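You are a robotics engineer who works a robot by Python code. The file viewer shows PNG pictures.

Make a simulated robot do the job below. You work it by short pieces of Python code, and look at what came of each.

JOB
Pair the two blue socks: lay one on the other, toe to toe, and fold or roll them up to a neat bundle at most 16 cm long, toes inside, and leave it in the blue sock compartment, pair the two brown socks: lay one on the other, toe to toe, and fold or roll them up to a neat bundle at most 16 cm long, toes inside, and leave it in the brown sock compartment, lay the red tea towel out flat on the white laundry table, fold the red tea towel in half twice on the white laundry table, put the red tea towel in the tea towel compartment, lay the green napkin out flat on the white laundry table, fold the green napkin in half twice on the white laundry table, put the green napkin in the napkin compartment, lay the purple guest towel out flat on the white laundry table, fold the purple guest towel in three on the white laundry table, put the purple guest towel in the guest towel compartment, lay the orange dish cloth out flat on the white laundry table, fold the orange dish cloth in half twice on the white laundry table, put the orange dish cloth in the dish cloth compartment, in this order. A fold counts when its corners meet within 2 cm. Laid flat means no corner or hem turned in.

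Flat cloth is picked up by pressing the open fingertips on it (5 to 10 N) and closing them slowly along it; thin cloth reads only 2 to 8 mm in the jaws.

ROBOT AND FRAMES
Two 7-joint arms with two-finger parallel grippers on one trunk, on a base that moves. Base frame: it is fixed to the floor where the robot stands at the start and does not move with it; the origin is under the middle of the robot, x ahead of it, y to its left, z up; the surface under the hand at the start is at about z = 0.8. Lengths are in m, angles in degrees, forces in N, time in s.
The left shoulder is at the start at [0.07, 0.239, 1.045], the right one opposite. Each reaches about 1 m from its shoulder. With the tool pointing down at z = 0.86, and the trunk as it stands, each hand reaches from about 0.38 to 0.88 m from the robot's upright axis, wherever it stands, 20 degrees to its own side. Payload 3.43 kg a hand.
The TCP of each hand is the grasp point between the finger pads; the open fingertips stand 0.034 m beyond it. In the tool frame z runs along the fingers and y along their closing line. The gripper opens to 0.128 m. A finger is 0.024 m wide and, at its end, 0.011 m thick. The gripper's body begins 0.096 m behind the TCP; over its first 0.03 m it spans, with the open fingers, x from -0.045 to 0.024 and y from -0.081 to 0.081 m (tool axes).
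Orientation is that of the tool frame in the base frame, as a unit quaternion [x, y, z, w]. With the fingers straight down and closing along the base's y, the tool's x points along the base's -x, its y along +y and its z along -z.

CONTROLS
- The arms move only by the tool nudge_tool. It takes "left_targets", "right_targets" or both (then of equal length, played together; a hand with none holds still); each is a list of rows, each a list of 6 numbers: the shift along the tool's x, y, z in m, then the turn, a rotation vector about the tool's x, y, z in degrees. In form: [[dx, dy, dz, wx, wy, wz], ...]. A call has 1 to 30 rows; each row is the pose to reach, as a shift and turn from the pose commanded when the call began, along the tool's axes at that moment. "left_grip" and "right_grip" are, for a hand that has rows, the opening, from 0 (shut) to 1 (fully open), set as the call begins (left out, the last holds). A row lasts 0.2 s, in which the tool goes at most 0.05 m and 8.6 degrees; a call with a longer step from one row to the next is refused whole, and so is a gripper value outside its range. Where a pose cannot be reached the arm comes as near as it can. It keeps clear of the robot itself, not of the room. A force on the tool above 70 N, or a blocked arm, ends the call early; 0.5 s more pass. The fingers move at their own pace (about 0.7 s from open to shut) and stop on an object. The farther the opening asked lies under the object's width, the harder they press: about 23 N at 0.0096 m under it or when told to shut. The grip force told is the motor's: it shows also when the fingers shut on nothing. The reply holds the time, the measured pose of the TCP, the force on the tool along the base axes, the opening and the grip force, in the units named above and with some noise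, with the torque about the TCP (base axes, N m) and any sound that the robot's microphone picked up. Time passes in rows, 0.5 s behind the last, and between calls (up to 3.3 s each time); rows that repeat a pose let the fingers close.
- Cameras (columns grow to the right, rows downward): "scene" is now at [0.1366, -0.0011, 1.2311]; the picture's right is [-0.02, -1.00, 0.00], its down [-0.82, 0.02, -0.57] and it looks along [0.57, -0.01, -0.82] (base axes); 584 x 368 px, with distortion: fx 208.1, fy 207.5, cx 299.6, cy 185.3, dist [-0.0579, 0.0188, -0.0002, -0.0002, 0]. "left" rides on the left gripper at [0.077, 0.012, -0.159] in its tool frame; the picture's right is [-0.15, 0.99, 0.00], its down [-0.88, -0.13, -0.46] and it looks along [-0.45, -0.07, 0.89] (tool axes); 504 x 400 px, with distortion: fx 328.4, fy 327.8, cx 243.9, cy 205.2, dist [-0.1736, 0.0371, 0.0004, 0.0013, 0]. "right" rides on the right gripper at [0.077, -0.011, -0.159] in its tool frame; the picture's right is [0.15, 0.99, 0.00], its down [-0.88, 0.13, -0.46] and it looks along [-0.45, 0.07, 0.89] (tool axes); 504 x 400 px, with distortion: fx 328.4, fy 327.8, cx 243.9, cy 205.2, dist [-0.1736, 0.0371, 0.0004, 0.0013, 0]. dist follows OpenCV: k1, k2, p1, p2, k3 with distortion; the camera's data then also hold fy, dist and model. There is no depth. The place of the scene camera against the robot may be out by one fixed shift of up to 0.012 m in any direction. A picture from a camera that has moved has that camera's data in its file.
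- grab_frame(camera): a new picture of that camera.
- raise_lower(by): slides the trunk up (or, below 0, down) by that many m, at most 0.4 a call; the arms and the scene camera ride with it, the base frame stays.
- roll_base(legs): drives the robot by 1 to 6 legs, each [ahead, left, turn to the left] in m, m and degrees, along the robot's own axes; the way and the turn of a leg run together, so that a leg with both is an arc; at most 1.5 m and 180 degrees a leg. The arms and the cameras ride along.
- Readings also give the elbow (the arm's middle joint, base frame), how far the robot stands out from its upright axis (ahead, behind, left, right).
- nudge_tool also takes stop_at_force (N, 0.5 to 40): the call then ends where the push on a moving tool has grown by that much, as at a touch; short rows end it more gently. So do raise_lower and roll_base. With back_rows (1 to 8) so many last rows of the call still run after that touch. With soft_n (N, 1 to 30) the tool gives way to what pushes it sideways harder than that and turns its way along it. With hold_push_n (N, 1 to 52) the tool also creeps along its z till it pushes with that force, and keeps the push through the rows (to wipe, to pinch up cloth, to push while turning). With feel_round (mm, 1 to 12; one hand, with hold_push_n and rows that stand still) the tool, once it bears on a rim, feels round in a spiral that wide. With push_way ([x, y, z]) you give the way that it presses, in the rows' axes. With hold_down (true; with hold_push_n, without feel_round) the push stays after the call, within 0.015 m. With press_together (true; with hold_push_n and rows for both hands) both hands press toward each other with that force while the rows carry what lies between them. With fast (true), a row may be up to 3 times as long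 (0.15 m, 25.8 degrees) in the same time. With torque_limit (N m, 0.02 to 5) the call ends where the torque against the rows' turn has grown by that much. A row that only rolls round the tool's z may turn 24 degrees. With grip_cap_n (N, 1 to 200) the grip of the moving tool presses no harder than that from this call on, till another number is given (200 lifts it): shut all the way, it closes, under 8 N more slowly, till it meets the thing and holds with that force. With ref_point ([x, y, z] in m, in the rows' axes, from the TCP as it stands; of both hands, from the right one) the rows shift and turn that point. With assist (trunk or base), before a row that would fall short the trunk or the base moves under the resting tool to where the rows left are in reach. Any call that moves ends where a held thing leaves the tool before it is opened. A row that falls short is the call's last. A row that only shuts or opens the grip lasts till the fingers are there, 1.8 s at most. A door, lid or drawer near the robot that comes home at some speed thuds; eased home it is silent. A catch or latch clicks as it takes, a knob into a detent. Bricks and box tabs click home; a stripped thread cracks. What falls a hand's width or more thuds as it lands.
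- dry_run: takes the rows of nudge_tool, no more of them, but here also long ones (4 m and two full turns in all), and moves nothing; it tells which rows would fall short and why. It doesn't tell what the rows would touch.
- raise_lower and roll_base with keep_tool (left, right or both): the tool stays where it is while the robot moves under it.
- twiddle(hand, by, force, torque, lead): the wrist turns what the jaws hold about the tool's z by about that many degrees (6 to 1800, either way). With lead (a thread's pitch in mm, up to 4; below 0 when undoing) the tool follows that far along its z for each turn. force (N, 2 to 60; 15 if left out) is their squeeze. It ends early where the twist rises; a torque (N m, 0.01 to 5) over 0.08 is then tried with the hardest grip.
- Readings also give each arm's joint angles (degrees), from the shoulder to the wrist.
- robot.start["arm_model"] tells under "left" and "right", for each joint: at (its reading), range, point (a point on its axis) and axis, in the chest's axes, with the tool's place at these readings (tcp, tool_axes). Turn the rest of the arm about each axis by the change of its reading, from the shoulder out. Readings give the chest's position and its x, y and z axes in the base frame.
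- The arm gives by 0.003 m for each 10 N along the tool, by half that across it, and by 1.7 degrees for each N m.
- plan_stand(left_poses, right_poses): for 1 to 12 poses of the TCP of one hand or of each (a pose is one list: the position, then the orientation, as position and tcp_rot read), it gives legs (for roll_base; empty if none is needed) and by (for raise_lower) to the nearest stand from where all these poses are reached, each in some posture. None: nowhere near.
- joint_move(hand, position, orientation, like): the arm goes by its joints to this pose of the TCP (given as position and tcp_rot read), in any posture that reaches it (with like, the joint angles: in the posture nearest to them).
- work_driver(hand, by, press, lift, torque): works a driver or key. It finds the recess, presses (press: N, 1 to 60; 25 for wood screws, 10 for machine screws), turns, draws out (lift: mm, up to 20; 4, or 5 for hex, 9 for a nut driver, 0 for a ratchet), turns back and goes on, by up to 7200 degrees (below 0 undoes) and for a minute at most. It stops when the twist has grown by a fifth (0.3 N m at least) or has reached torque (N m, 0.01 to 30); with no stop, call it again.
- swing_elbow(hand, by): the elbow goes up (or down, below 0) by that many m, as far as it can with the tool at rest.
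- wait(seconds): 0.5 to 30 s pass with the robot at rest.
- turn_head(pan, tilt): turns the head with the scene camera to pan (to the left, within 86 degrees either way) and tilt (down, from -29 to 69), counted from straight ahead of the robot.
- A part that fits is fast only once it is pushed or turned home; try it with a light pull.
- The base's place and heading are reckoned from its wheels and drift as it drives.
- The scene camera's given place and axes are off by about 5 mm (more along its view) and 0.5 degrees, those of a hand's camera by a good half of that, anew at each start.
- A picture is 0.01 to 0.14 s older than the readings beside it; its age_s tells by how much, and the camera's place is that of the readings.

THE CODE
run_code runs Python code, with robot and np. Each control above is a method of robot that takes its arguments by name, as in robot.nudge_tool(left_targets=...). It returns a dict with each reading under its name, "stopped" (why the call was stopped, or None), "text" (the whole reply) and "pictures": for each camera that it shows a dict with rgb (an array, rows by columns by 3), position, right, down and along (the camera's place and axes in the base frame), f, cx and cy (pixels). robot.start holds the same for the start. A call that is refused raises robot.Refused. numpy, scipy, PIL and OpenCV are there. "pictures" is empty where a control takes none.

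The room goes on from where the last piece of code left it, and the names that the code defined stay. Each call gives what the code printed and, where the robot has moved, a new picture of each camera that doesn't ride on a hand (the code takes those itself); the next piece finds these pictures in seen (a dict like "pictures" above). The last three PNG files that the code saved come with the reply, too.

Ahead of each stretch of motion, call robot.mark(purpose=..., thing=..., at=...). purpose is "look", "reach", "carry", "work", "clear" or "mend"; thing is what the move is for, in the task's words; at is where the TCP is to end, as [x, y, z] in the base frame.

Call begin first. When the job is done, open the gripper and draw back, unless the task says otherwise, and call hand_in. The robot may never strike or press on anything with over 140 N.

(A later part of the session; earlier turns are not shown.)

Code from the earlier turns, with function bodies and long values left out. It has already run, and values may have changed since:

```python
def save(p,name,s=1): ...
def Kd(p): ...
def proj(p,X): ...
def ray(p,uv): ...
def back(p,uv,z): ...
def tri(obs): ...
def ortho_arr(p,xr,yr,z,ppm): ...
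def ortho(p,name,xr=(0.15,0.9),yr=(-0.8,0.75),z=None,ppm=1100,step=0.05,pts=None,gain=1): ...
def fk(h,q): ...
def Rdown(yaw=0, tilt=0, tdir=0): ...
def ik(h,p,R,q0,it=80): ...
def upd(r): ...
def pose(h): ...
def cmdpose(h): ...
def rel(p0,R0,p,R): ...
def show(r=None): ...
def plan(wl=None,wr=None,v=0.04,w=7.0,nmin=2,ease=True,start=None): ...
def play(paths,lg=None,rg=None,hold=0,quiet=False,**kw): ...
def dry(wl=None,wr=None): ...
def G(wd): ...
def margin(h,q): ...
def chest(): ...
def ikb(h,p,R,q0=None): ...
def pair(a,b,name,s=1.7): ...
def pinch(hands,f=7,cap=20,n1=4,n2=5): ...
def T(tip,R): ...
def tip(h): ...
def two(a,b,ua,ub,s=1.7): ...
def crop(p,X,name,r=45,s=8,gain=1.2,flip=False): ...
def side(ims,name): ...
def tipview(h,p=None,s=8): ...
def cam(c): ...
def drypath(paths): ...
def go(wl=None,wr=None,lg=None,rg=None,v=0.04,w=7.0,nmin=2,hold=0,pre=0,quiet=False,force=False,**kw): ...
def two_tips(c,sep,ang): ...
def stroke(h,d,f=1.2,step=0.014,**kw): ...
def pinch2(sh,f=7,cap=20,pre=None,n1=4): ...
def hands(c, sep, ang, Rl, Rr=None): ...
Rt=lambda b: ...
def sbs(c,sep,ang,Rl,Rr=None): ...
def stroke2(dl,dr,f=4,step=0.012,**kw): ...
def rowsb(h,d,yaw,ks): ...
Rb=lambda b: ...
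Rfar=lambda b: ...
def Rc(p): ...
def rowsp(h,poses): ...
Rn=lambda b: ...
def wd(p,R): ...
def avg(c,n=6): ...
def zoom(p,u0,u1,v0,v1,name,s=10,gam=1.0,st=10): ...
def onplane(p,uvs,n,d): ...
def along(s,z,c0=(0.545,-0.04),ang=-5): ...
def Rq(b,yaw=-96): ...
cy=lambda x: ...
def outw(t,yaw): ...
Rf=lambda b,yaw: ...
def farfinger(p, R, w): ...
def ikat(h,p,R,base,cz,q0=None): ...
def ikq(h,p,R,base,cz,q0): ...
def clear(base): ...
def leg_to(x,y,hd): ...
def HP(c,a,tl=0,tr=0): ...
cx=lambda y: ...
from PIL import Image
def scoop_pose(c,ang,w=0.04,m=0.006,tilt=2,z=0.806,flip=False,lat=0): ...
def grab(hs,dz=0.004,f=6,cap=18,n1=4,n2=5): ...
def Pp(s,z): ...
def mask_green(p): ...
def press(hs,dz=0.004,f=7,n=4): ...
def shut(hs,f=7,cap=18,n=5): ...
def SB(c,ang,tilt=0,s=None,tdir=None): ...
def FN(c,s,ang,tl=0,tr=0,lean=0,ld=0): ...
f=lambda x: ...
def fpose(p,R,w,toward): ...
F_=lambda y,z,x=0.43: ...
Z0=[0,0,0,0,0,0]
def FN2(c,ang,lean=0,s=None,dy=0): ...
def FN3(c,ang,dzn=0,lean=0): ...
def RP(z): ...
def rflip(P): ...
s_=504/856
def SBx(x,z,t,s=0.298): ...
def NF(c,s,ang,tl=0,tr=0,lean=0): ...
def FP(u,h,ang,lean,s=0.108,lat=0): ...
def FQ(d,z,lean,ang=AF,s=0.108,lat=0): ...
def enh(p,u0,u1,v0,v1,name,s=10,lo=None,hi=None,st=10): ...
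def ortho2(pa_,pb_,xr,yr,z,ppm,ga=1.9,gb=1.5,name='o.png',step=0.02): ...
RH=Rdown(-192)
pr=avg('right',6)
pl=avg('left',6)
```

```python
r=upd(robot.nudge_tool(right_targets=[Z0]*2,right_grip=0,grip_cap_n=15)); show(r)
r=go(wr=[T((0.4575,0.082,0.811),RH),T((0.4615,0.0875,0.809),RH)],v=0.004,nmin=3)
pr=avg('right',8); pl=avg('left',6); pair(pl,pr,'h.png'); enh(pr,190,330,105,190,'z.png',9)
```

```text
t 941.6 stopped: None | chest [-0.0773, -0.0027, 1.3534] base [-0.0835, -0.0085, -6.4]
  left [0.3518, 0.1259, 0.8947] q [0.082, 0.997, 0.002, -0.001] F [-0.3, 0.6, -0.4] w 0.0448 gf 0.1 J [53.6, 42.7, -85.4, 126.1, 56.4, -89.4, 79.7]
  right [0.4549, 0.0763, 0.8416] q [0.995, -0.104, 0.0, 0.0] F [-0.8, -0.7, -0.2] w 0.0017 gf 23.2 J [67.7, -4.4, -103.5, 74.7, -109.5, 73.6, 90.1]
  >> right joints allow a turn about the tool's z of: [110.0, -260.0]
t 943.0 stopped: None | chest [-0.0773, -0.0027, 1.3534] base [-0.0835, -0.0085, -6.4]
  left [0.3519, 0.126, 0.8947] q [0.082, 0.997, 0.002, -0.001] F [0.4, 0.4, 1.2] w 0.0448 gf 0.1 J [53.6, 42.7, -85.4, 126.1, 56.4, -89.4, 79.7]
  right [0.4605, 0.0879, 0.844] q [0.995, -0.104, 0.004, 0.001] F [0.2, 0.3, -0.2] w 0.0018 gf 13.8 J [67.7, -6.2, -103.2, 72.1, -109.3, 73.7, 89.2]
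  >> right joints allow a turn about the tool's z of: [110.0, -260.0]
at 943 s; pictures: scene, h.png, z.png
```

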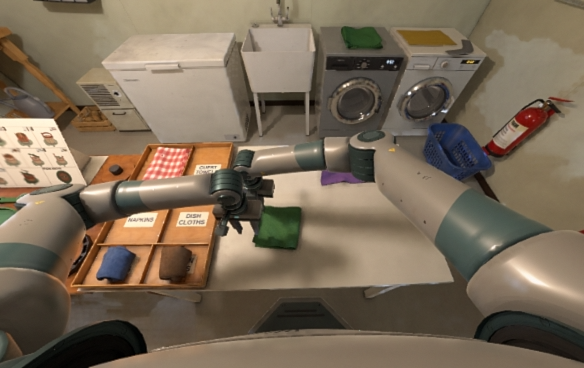

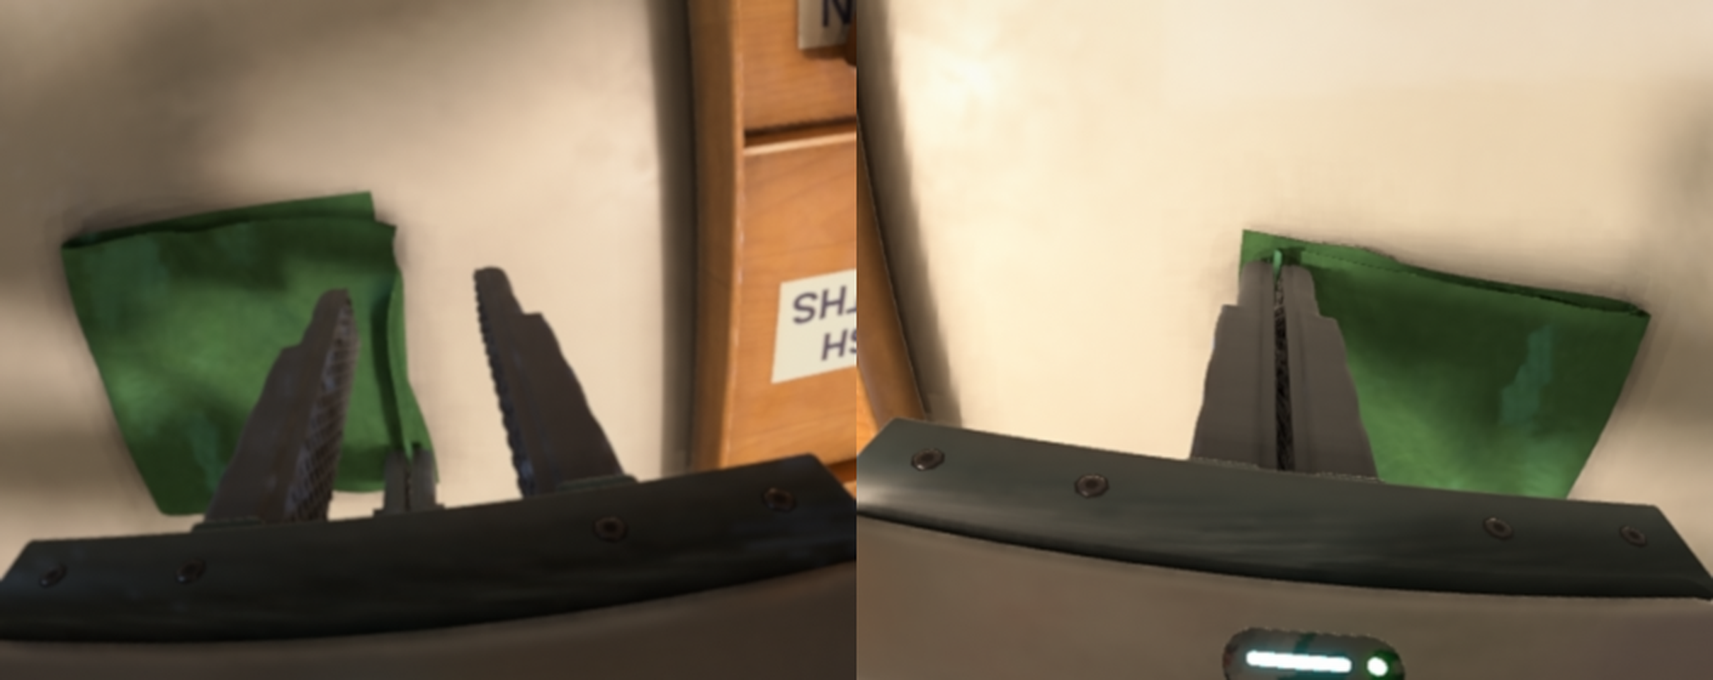

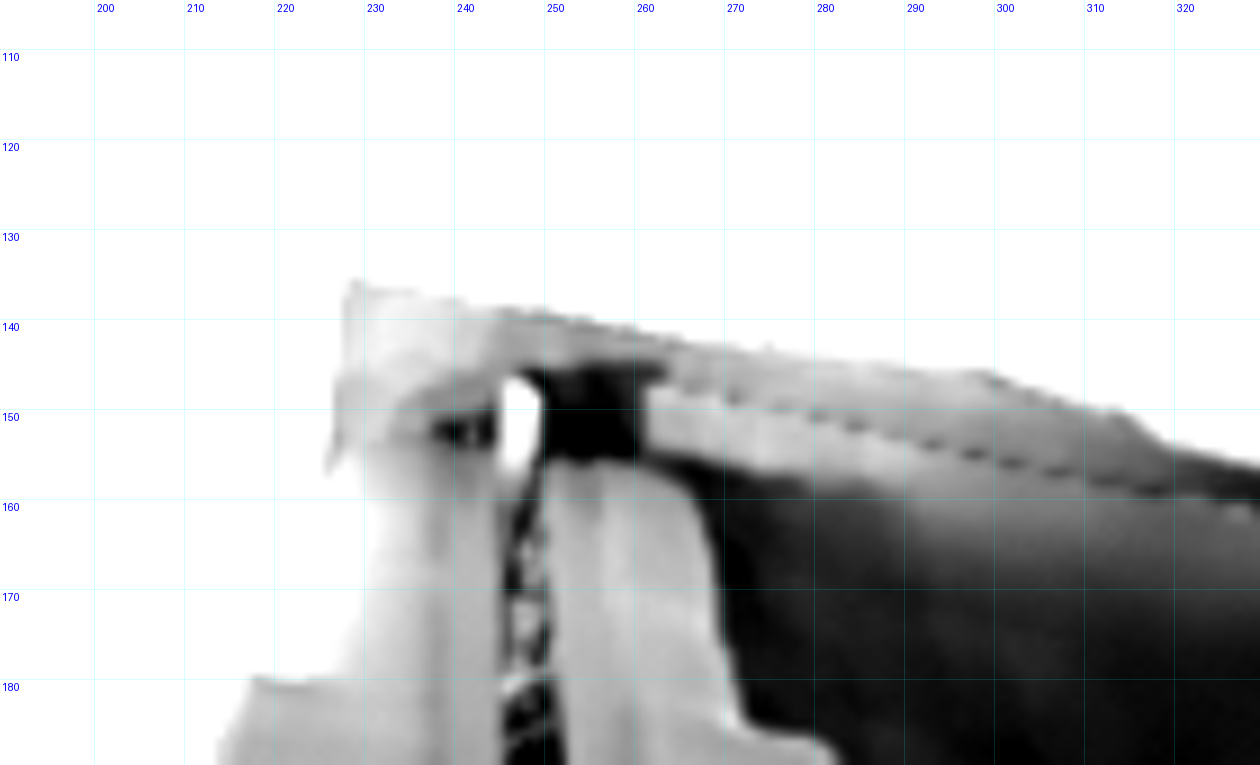

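```python
r=go(wr=[T((0.4605,0.088,0.815),RH),T((0.458,0.082,0.836),RH),T((0.447,0.05,0.836),RH)],rg=G(0.036),v=0.012,pre=1)
pr=avg('right',12); pl=avg('left',8); pair(pl,pr,'h.png'); enh(pr,140,290,95,230,'z.png',8)
```

```text
t 945.6 stopped: None | chest [-0.0773, -0.003, 1.3534] base [-0.0835, -0.0085, -6.4]
  left [0.3518, 0.126, 0.8946] q [0.082, 0.997, 0.002, -0.001] F [-0.1, 0.2, 0.1] w 0.0448 gf 0.1 J [53.6, 42.8, -85.4, 126.1, 56.4, -89.4, 79.7]
  right [0.4481, 0.0507, 0.8694] q [0.995, -0.105, -0.001, -0.003] F [0.6, 0.2, 0.0] w 0.0359 gf 0.0 J [70.5, 0.2, -103.2, 82.8, -108.4, 74.8, 92.9]
  >> right joints allow a turn about the tool's z of: [110.0, -260.0]
at 946 s; pictures: scene, h.png, z.png
```

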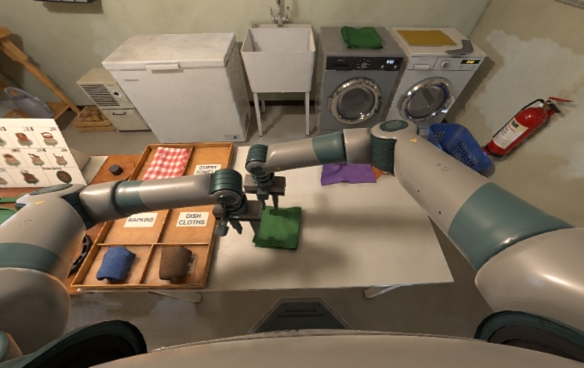

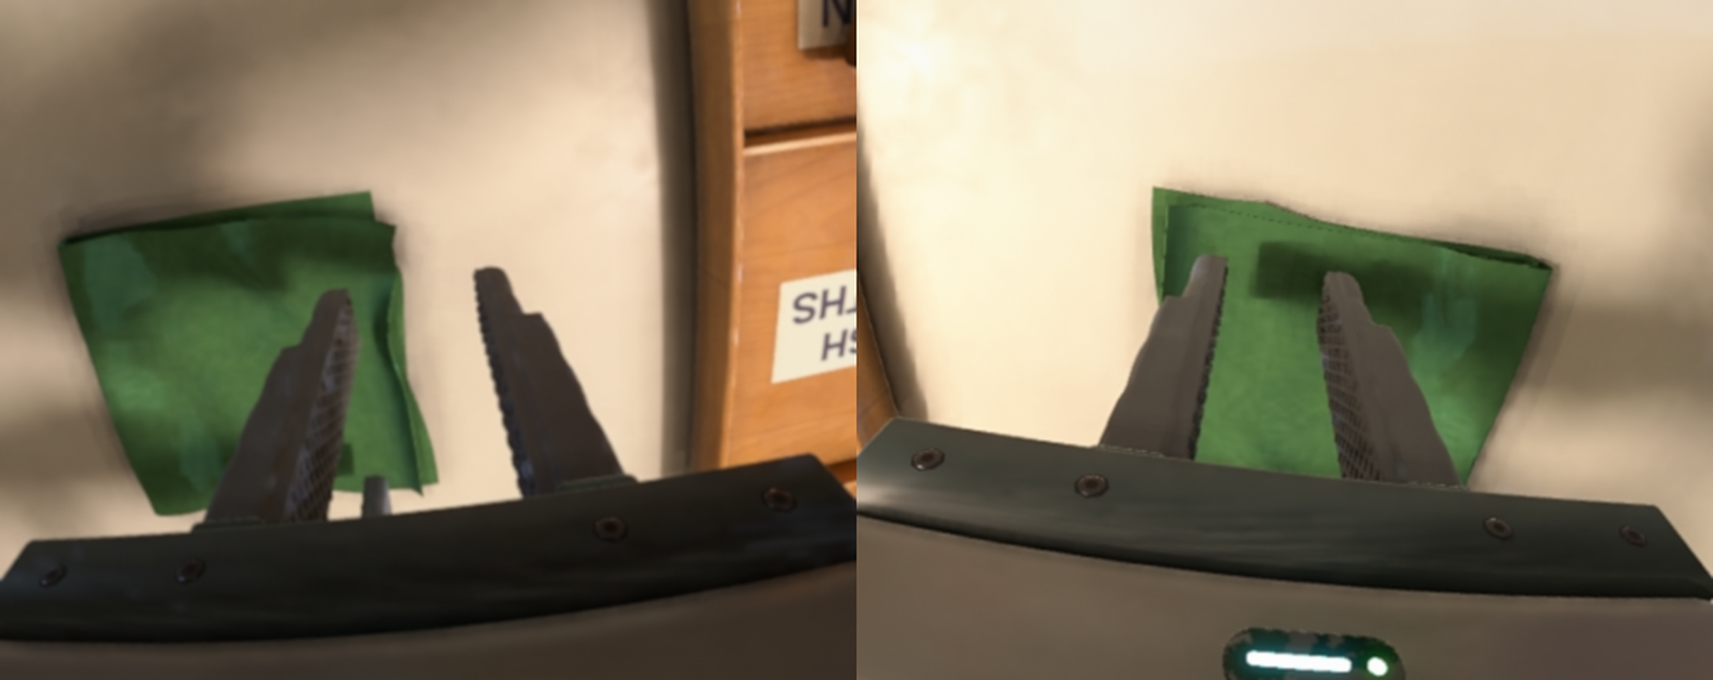

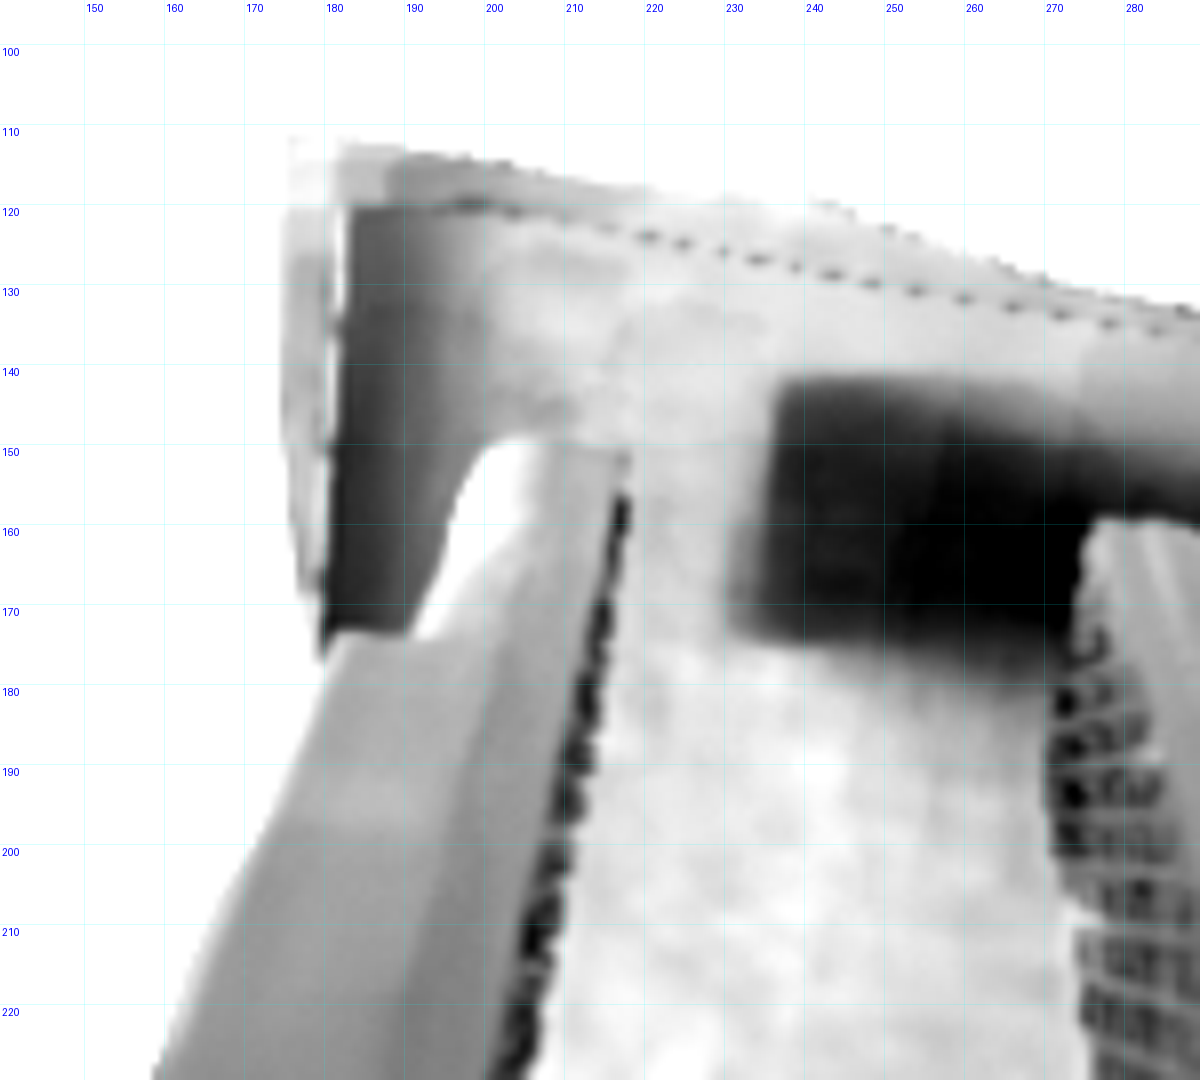

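```python
zoom(pl,210,270,230,305,'z.png',12,0.5,st=5)
print('top corner',tri([(pl,(422*s_,497*s_)),(pr,(182.7,120.3))]))
print('low corner',tri([(pl,(437*s_,482*s_)),(pr,(174.8,110))]))
print('hinge',back(pr,[(199,120),(195,150),(191,172)],0.805).round(4).tolist())
print('hem',back(pr,[(182.7,120.3),(181,150),(179.5,175)],0.818).round(4).tolist())
print('low hem',back(pr,[(174.8,110),(174.5,140),(177,168)],0.802).round(4).tolist())
```

```text
top corner (array([0.4796, 0.09  , 0.8164]), [0.0018, 0.0018])
low corner (array([0.484 , 0.098 , 0.8012]), [0.002, 0.002])
hinge [[0.4757, 0.0793, 0.805], [0.4543, 0.0847, 0.805], [0.4375, 0.0898, 0.805]]
hem [[0.4792, 0.088, 0.818], [0.4591, 0.0919, 0.818], [0.4409, 0.0956, 0.818]]
low hem [[0.4835, 0.0959, 0.802], [0.4619, 0.0992, 0.802], [0.4403, 0.1006, 0.802]]
at 946 s; pictures: z.png
```

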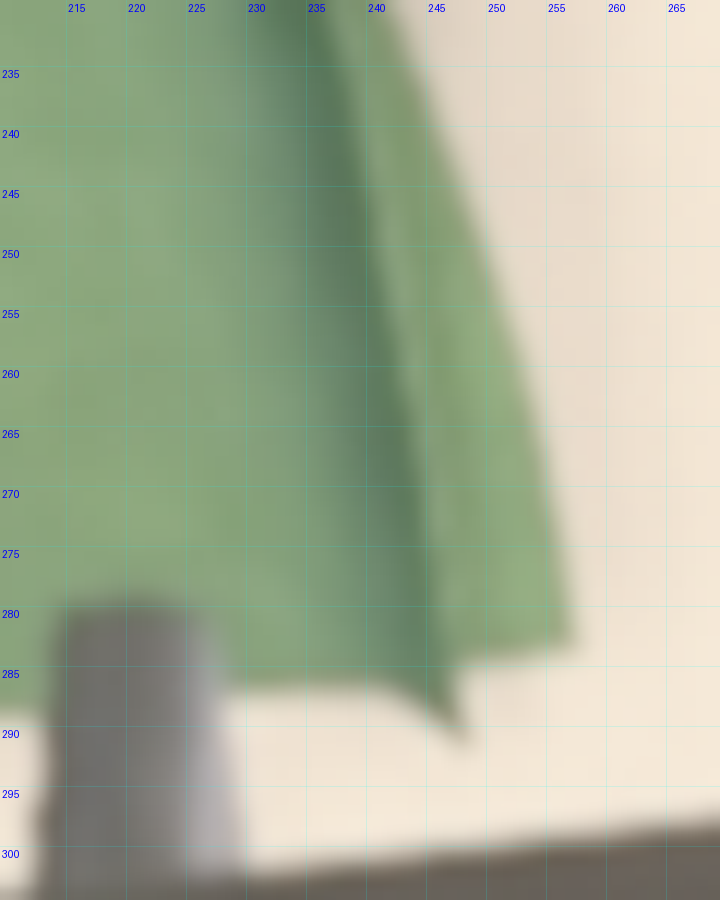

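```python
robot.mark(purpose='work',thing='green napkin',at=[0.451,0.078,0.838])
r=go(wr=[T((0.4465,0.054,0.818),RH),T((0.448,0.062,0.8105),RH),T((0.451,0.0775,0.8085),RH)],v=0.008,quiet=True)
r=press(['right'],dz=0.004,f=5,n=3)
pr=avg('right',8); zoom(pr,170,330,105,215,'z.png',7,0.55)
```

```text
right [0.4502 0.0777 0.8365] F [-0.1 -0.9  5.2] mean [-0.74 -0.02  3.6 ] tq [-0.11  0.   -0.03] centre of pressure 0.0007 -0.0153 zaxis [-0.0026 -0.0058 -1.    ]
at 948 s; pictures: scene, z.png
```

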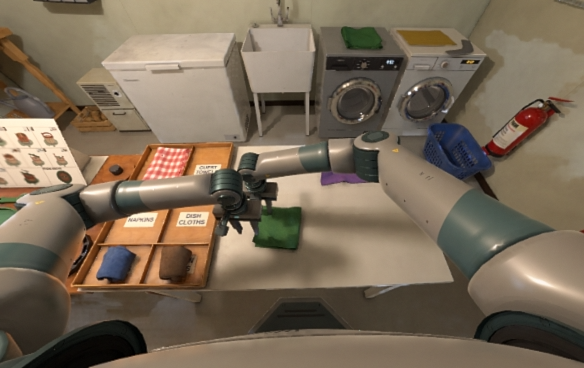

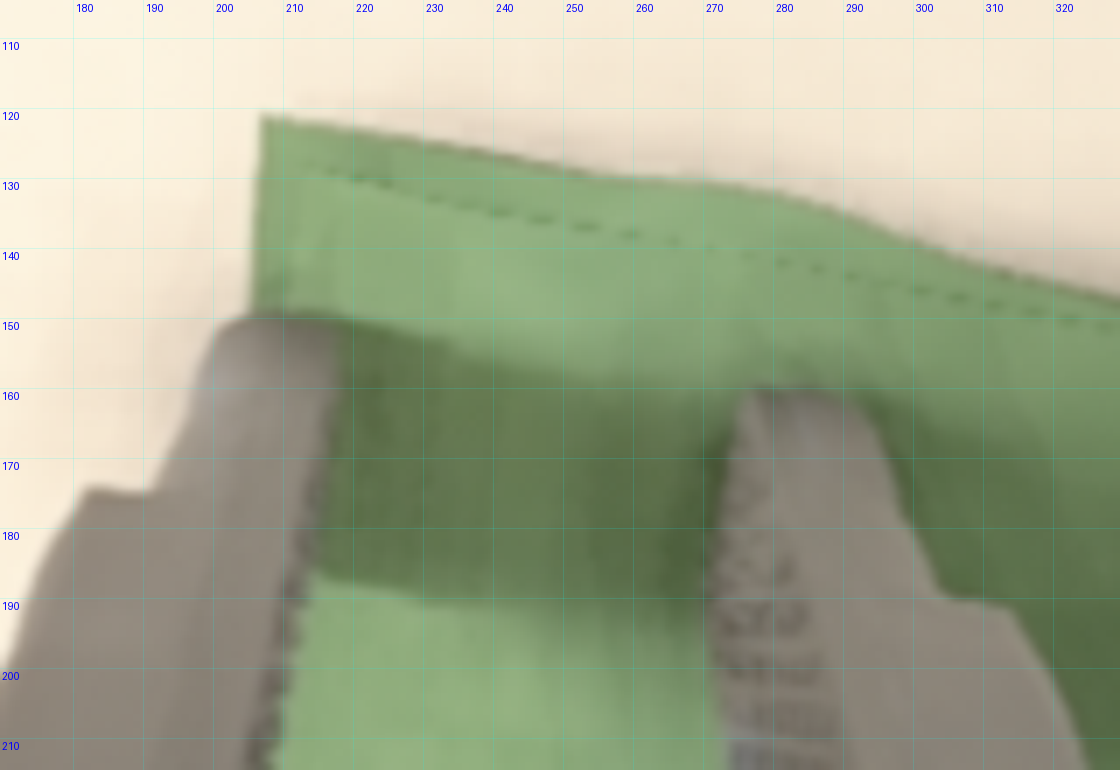

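```python
p0,R0=cmdpose('right'); rv=list(R0.T@(np.array([0.978,-0.208,0])*-1.3))
r=upd(robot.nudge_tool(right_targets=[[0,0,0]+rv]*3,hold_push_n=6)); F=np.array(r['right_contact_force']); Tq=np.array(r['right_torque']); print(F,Tq,(Tq[0]-0.034*F[1])/F[2])
r=upd(robot.nudge_tool(right_targets=[Z0]*3,hold_push_n=6,right_grip=G(0.016),grip_cap_n=7)); show(r)
pr=avg('right',8); pl=avg('left',8); zoom(pr,170,330,105,260,'z.png',7,0.55); zoom(pl,180,280,150,305,'z2.png',7,0.55)
```

```text
[-1.   1.8  6.1] [ 0.09 -0.02  0.01] 0.004721311475409835
t 951.8 stopped: None | chest [-0.0785, -0.0049, 1.3529] base [-0.0835, -0.0085, -6.4]
  left [0.3516, 0.1259, 0.8948] q [0.082, 0.997, 0.002, -0.001] F [-0.6, -1.1, 0.0] w 0.0448 gf 0.2 J [53.6, 42.7, -85.4, 126.1, 56.4, -89.4, 79.6]
  right [0.45, 0.077, 0.8377] q [0.994, -0.107, -0.003, 0.011] F [-0.5, 0.6, 6.5] w 0.0167 gf 2.9 J [67.5, -5.3, -104.3, 73.5, -108.9, 74.1, 90.2]
  >> right joints allow a turn about the tool's z of: [110.0, -260.0]
at 952 s; pictures: scene, z.png, z2.png
```

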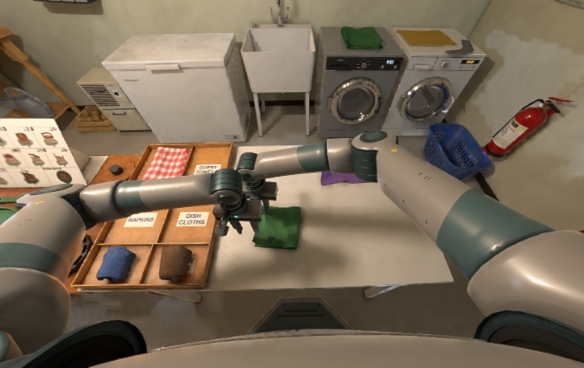

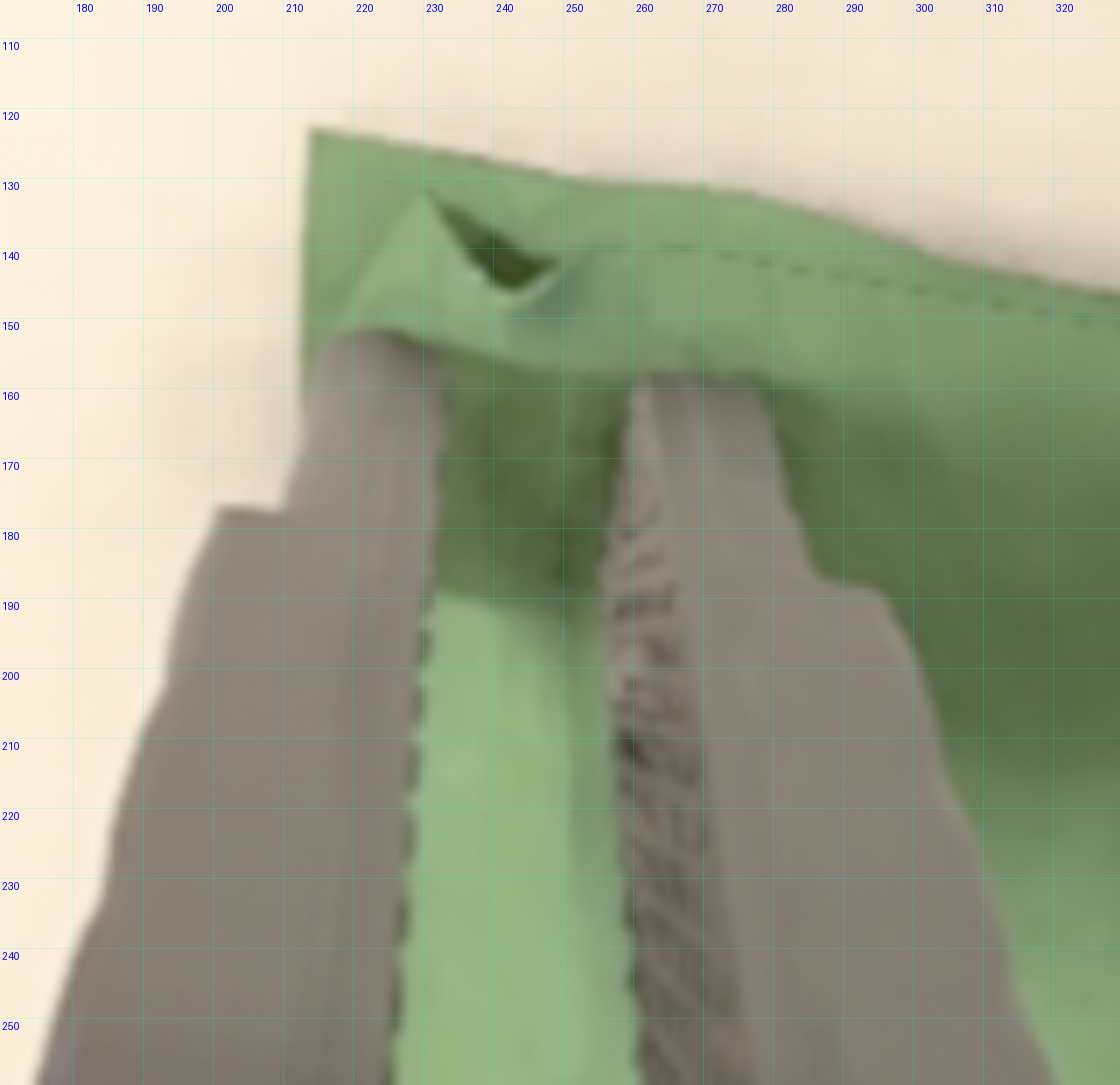

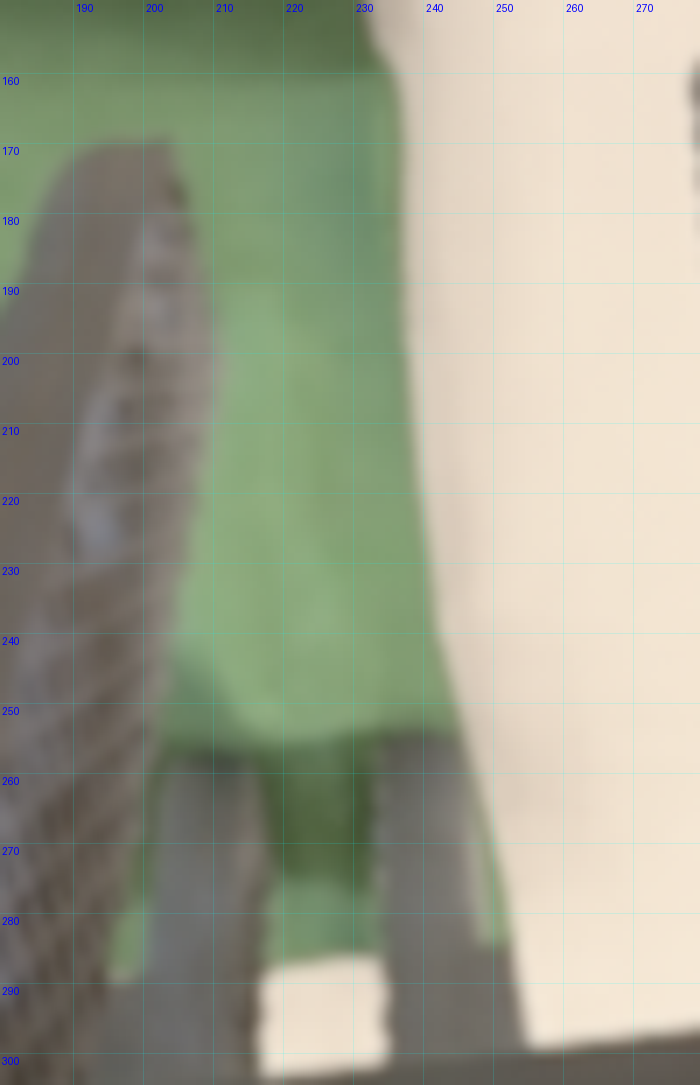

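```python
r=upd(robot.nudge_tool(right_targets=[Z0]*2,hold_push_n=6,right_grip=G(0.0105),grip_cap_n=7))
print(r['right_opening'] if 'right_opening' in r else [ (k,v) for k,v in r.items() if 'right' in k and ('open' in k or 'grip' in k)])
pr0=avg('right',6); zoom(pr0,170,330,105,260,'z0.png',6,0.55)
r=upd(robot.nudge_tool(right_targets=[Z0]*3,hold_push_n=6,right_grip=G(0.037),grip_cap_n=200)); show(r)
pr=avg('right',8); zoom(pr,170,330,105,260,'z.png',6,0.55)
```

```text
[]
t 953.8 stopped: None | chest [-0.0785, -0.0052, 1.353] base [-0.0835, -0.0085, -6.4]
  left [0.3516, 0.1256, 0.8949] q [0.082, 0.997, 0.002, -0.001] F [-0.3, -0.4, -0.5] w 0.0448 gf 0.1 J [53.6, 42.8, -85.4, 126.1, 56.4, -89.4, 79.6]
  right [0.4499, 0.0765, 0.8377] q [0.994, -0.106, 0.0, 0.012] F [-0.1, -3.0, 6.9] w 0.037 gf 0.0 J [67.6, -5.3, -104.4, 73.8, -109.3, 74.2, 90.7]
  >> right joints allow a turn about the tool's z of: [110.0, -260.0]
at 954 s; pictures: scene, z0.png, z.png
```

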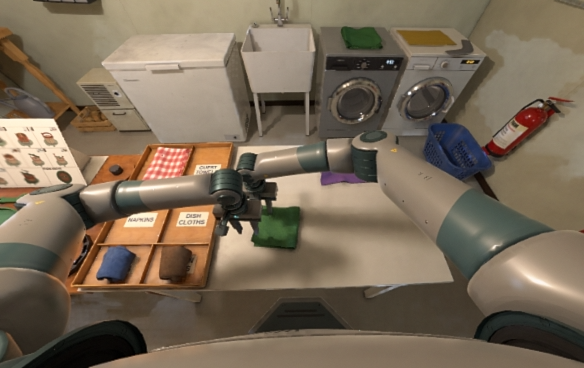

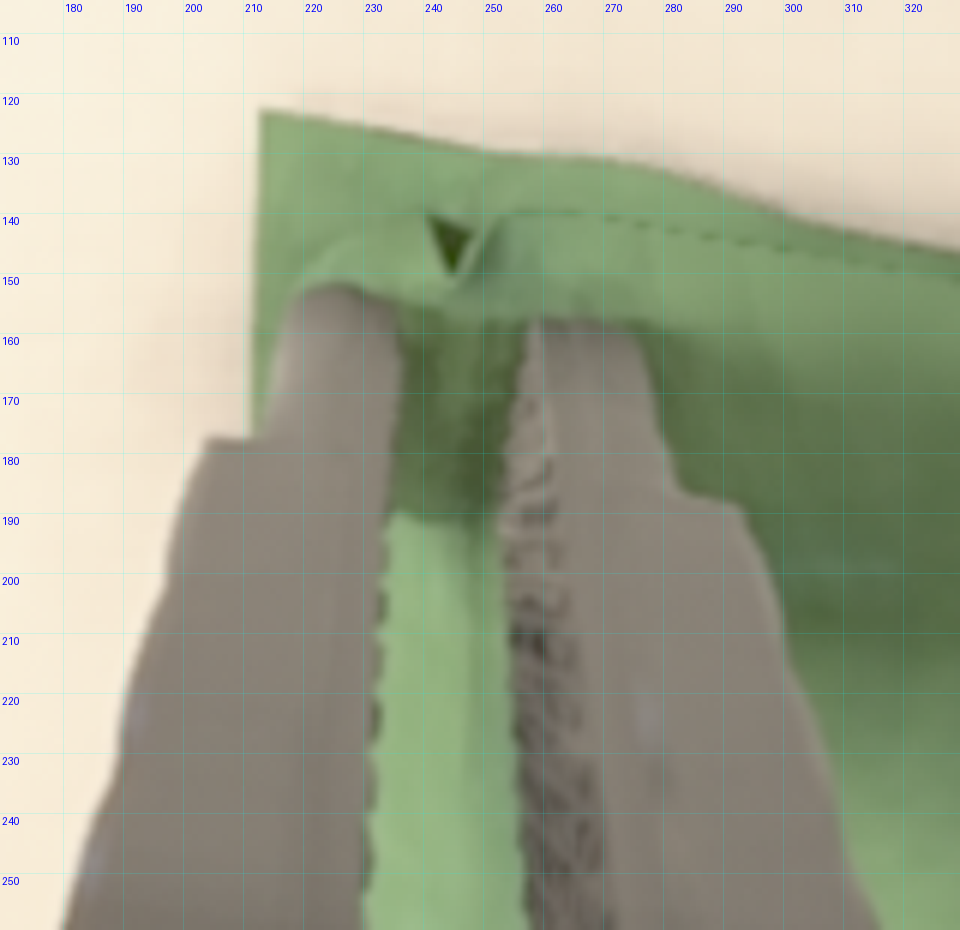

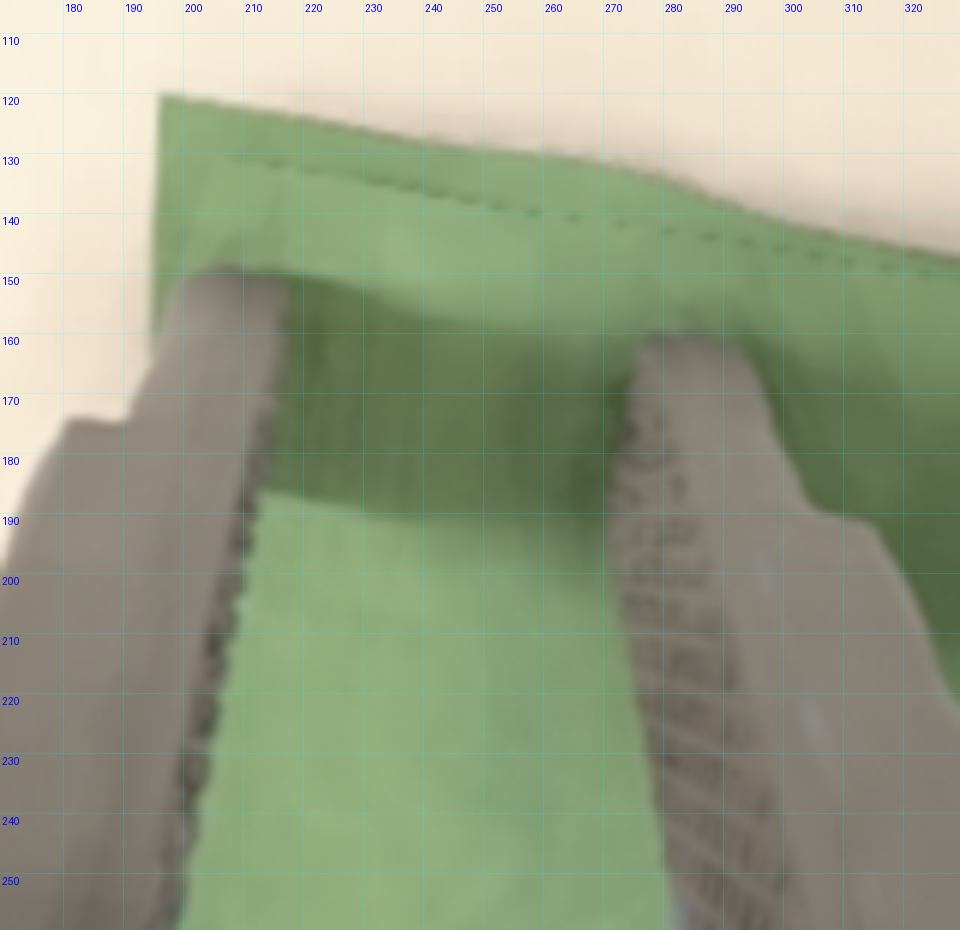

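```python
robot.mark(purpose='clear',thing='green napkin',at=[0.445,0.06,0.885])
r=go(wr=[T((0.45,0.076,0.82),RH),T((0.445,0.055,0.852),RH)],v=0.014,quiet=True)
pr=avg('right',12); pl=avg('left',12); pair(pl,pr,'h.png'); ortho2(pl,pr,(0.26,0.51),(-0.10,0.14),0.805,3800,2.1,1.8)
```

```text
at 955 s; pictures: scene, h.png, o.png
```

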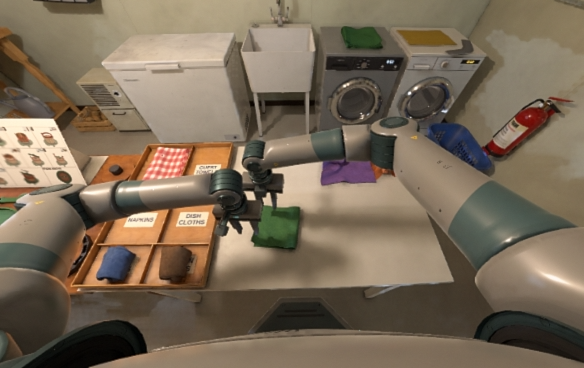

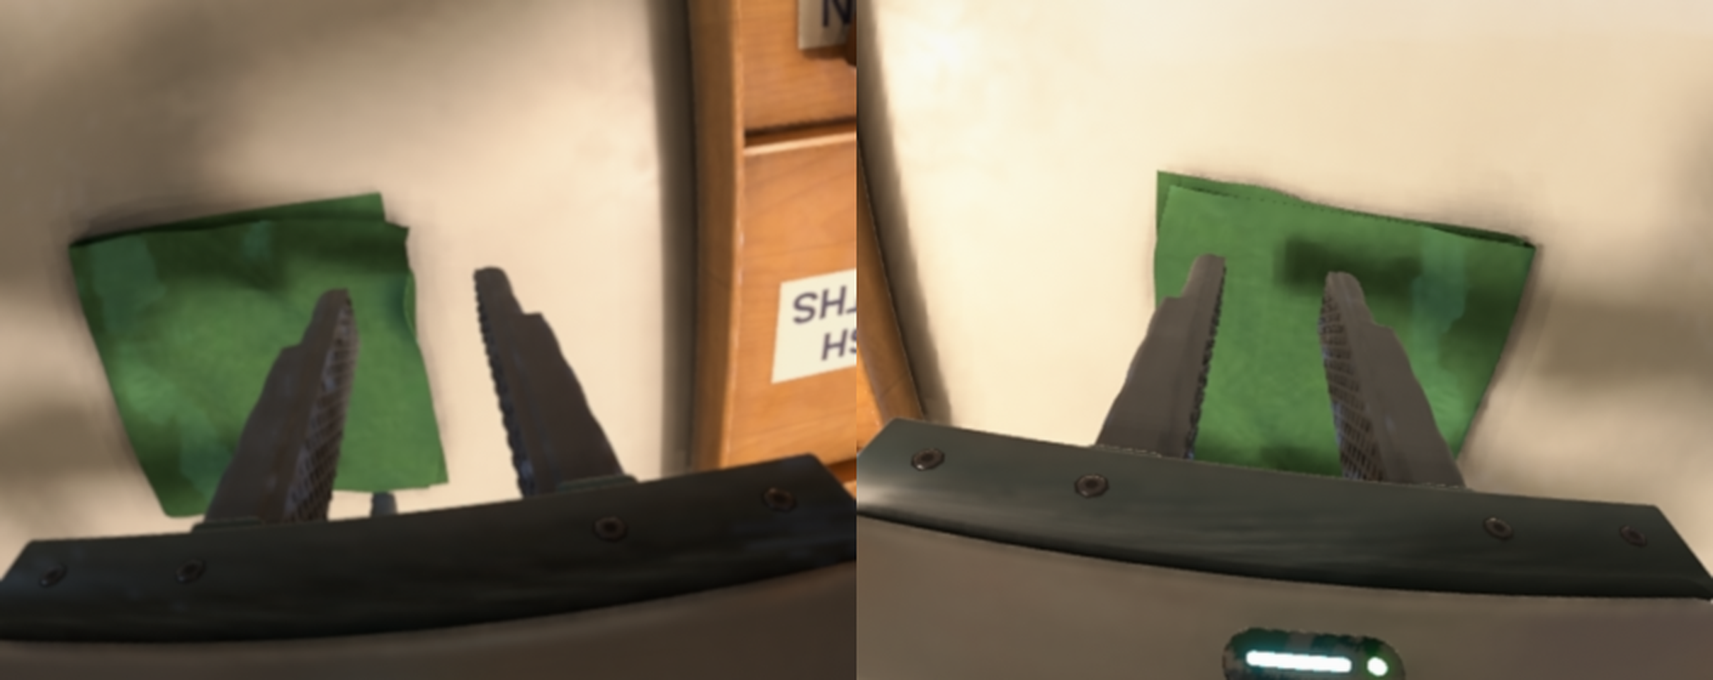

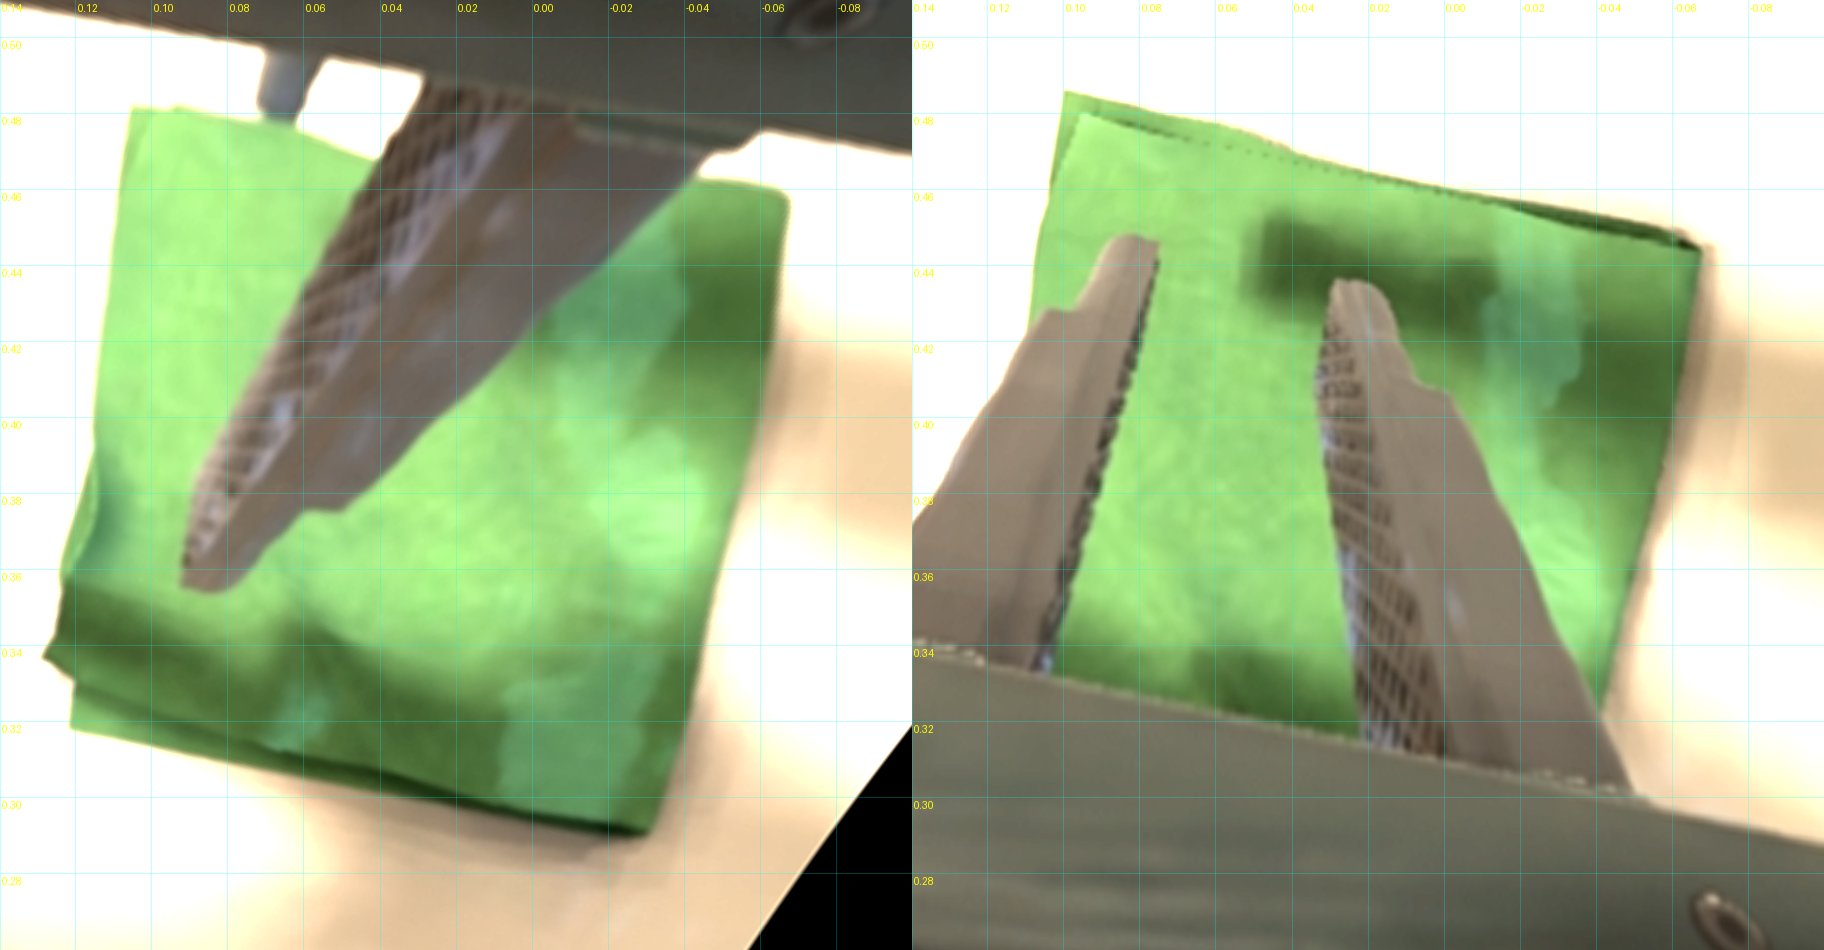

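```python
RLk=Rdown(-101,50,-101)
wl=[T((0.375,0.145,0.865),Rdown(-50,20,-101)),T((0.425,0.135,0.842),RLk)]
wr=[T((0.44,-0.02,0.87),RH),T((0.425,-0.06,0.87),RH)]
pa=plan(wl,wr,0.035,7); print(drypath(pa))
P=wl[-1]; print('cam',P[0]+P[1]@np.array([0.077,0.012,-0.159]))
robot.mark(purpose='look',thing='green napkin',at=P[0].tolist())
r=go(wl,wr,lg=G(0.075),rg=G(0.075),v=0.035)
pl=avg('left',16); save(pl,'l.png',2); zoom(pl,100,420,70,200,'z.png',5,0.6)
```

```text
True
cam [0.4744 0.3264 0.9071]
t 959.4 stopped: None | chest [-0.0778, -0.0039, 1.356] base [-0.0835, -0.0085, -6.4]
  left [0.4298, 0.162, 0.8628] q [0.7, 0.575, -0.325, 0.271] F [0.0, -0.7, -0.3] w 0.0748 gf 0.1 J [41.6, 56.3, -74.8, 94.8, 116.9, -47.6, -86.4]
  right [0.4251, -0.0599, 0.9056] q [0.994, -0.107, 0.0, 0.002] F [0.0, -0.3, 0.2] w 0.075 gf 0.1 J [73.5, 15.6, -102.4, 100.8, -109.4, 77.1, 95.0]
  >> left joints allow a turn about the tool's z of: [90.0, -290.0] / right joints allow a turn about the tool's z of: [100.0, -270.0]
at 959 s; pictures: scene, l.png, z.png
```

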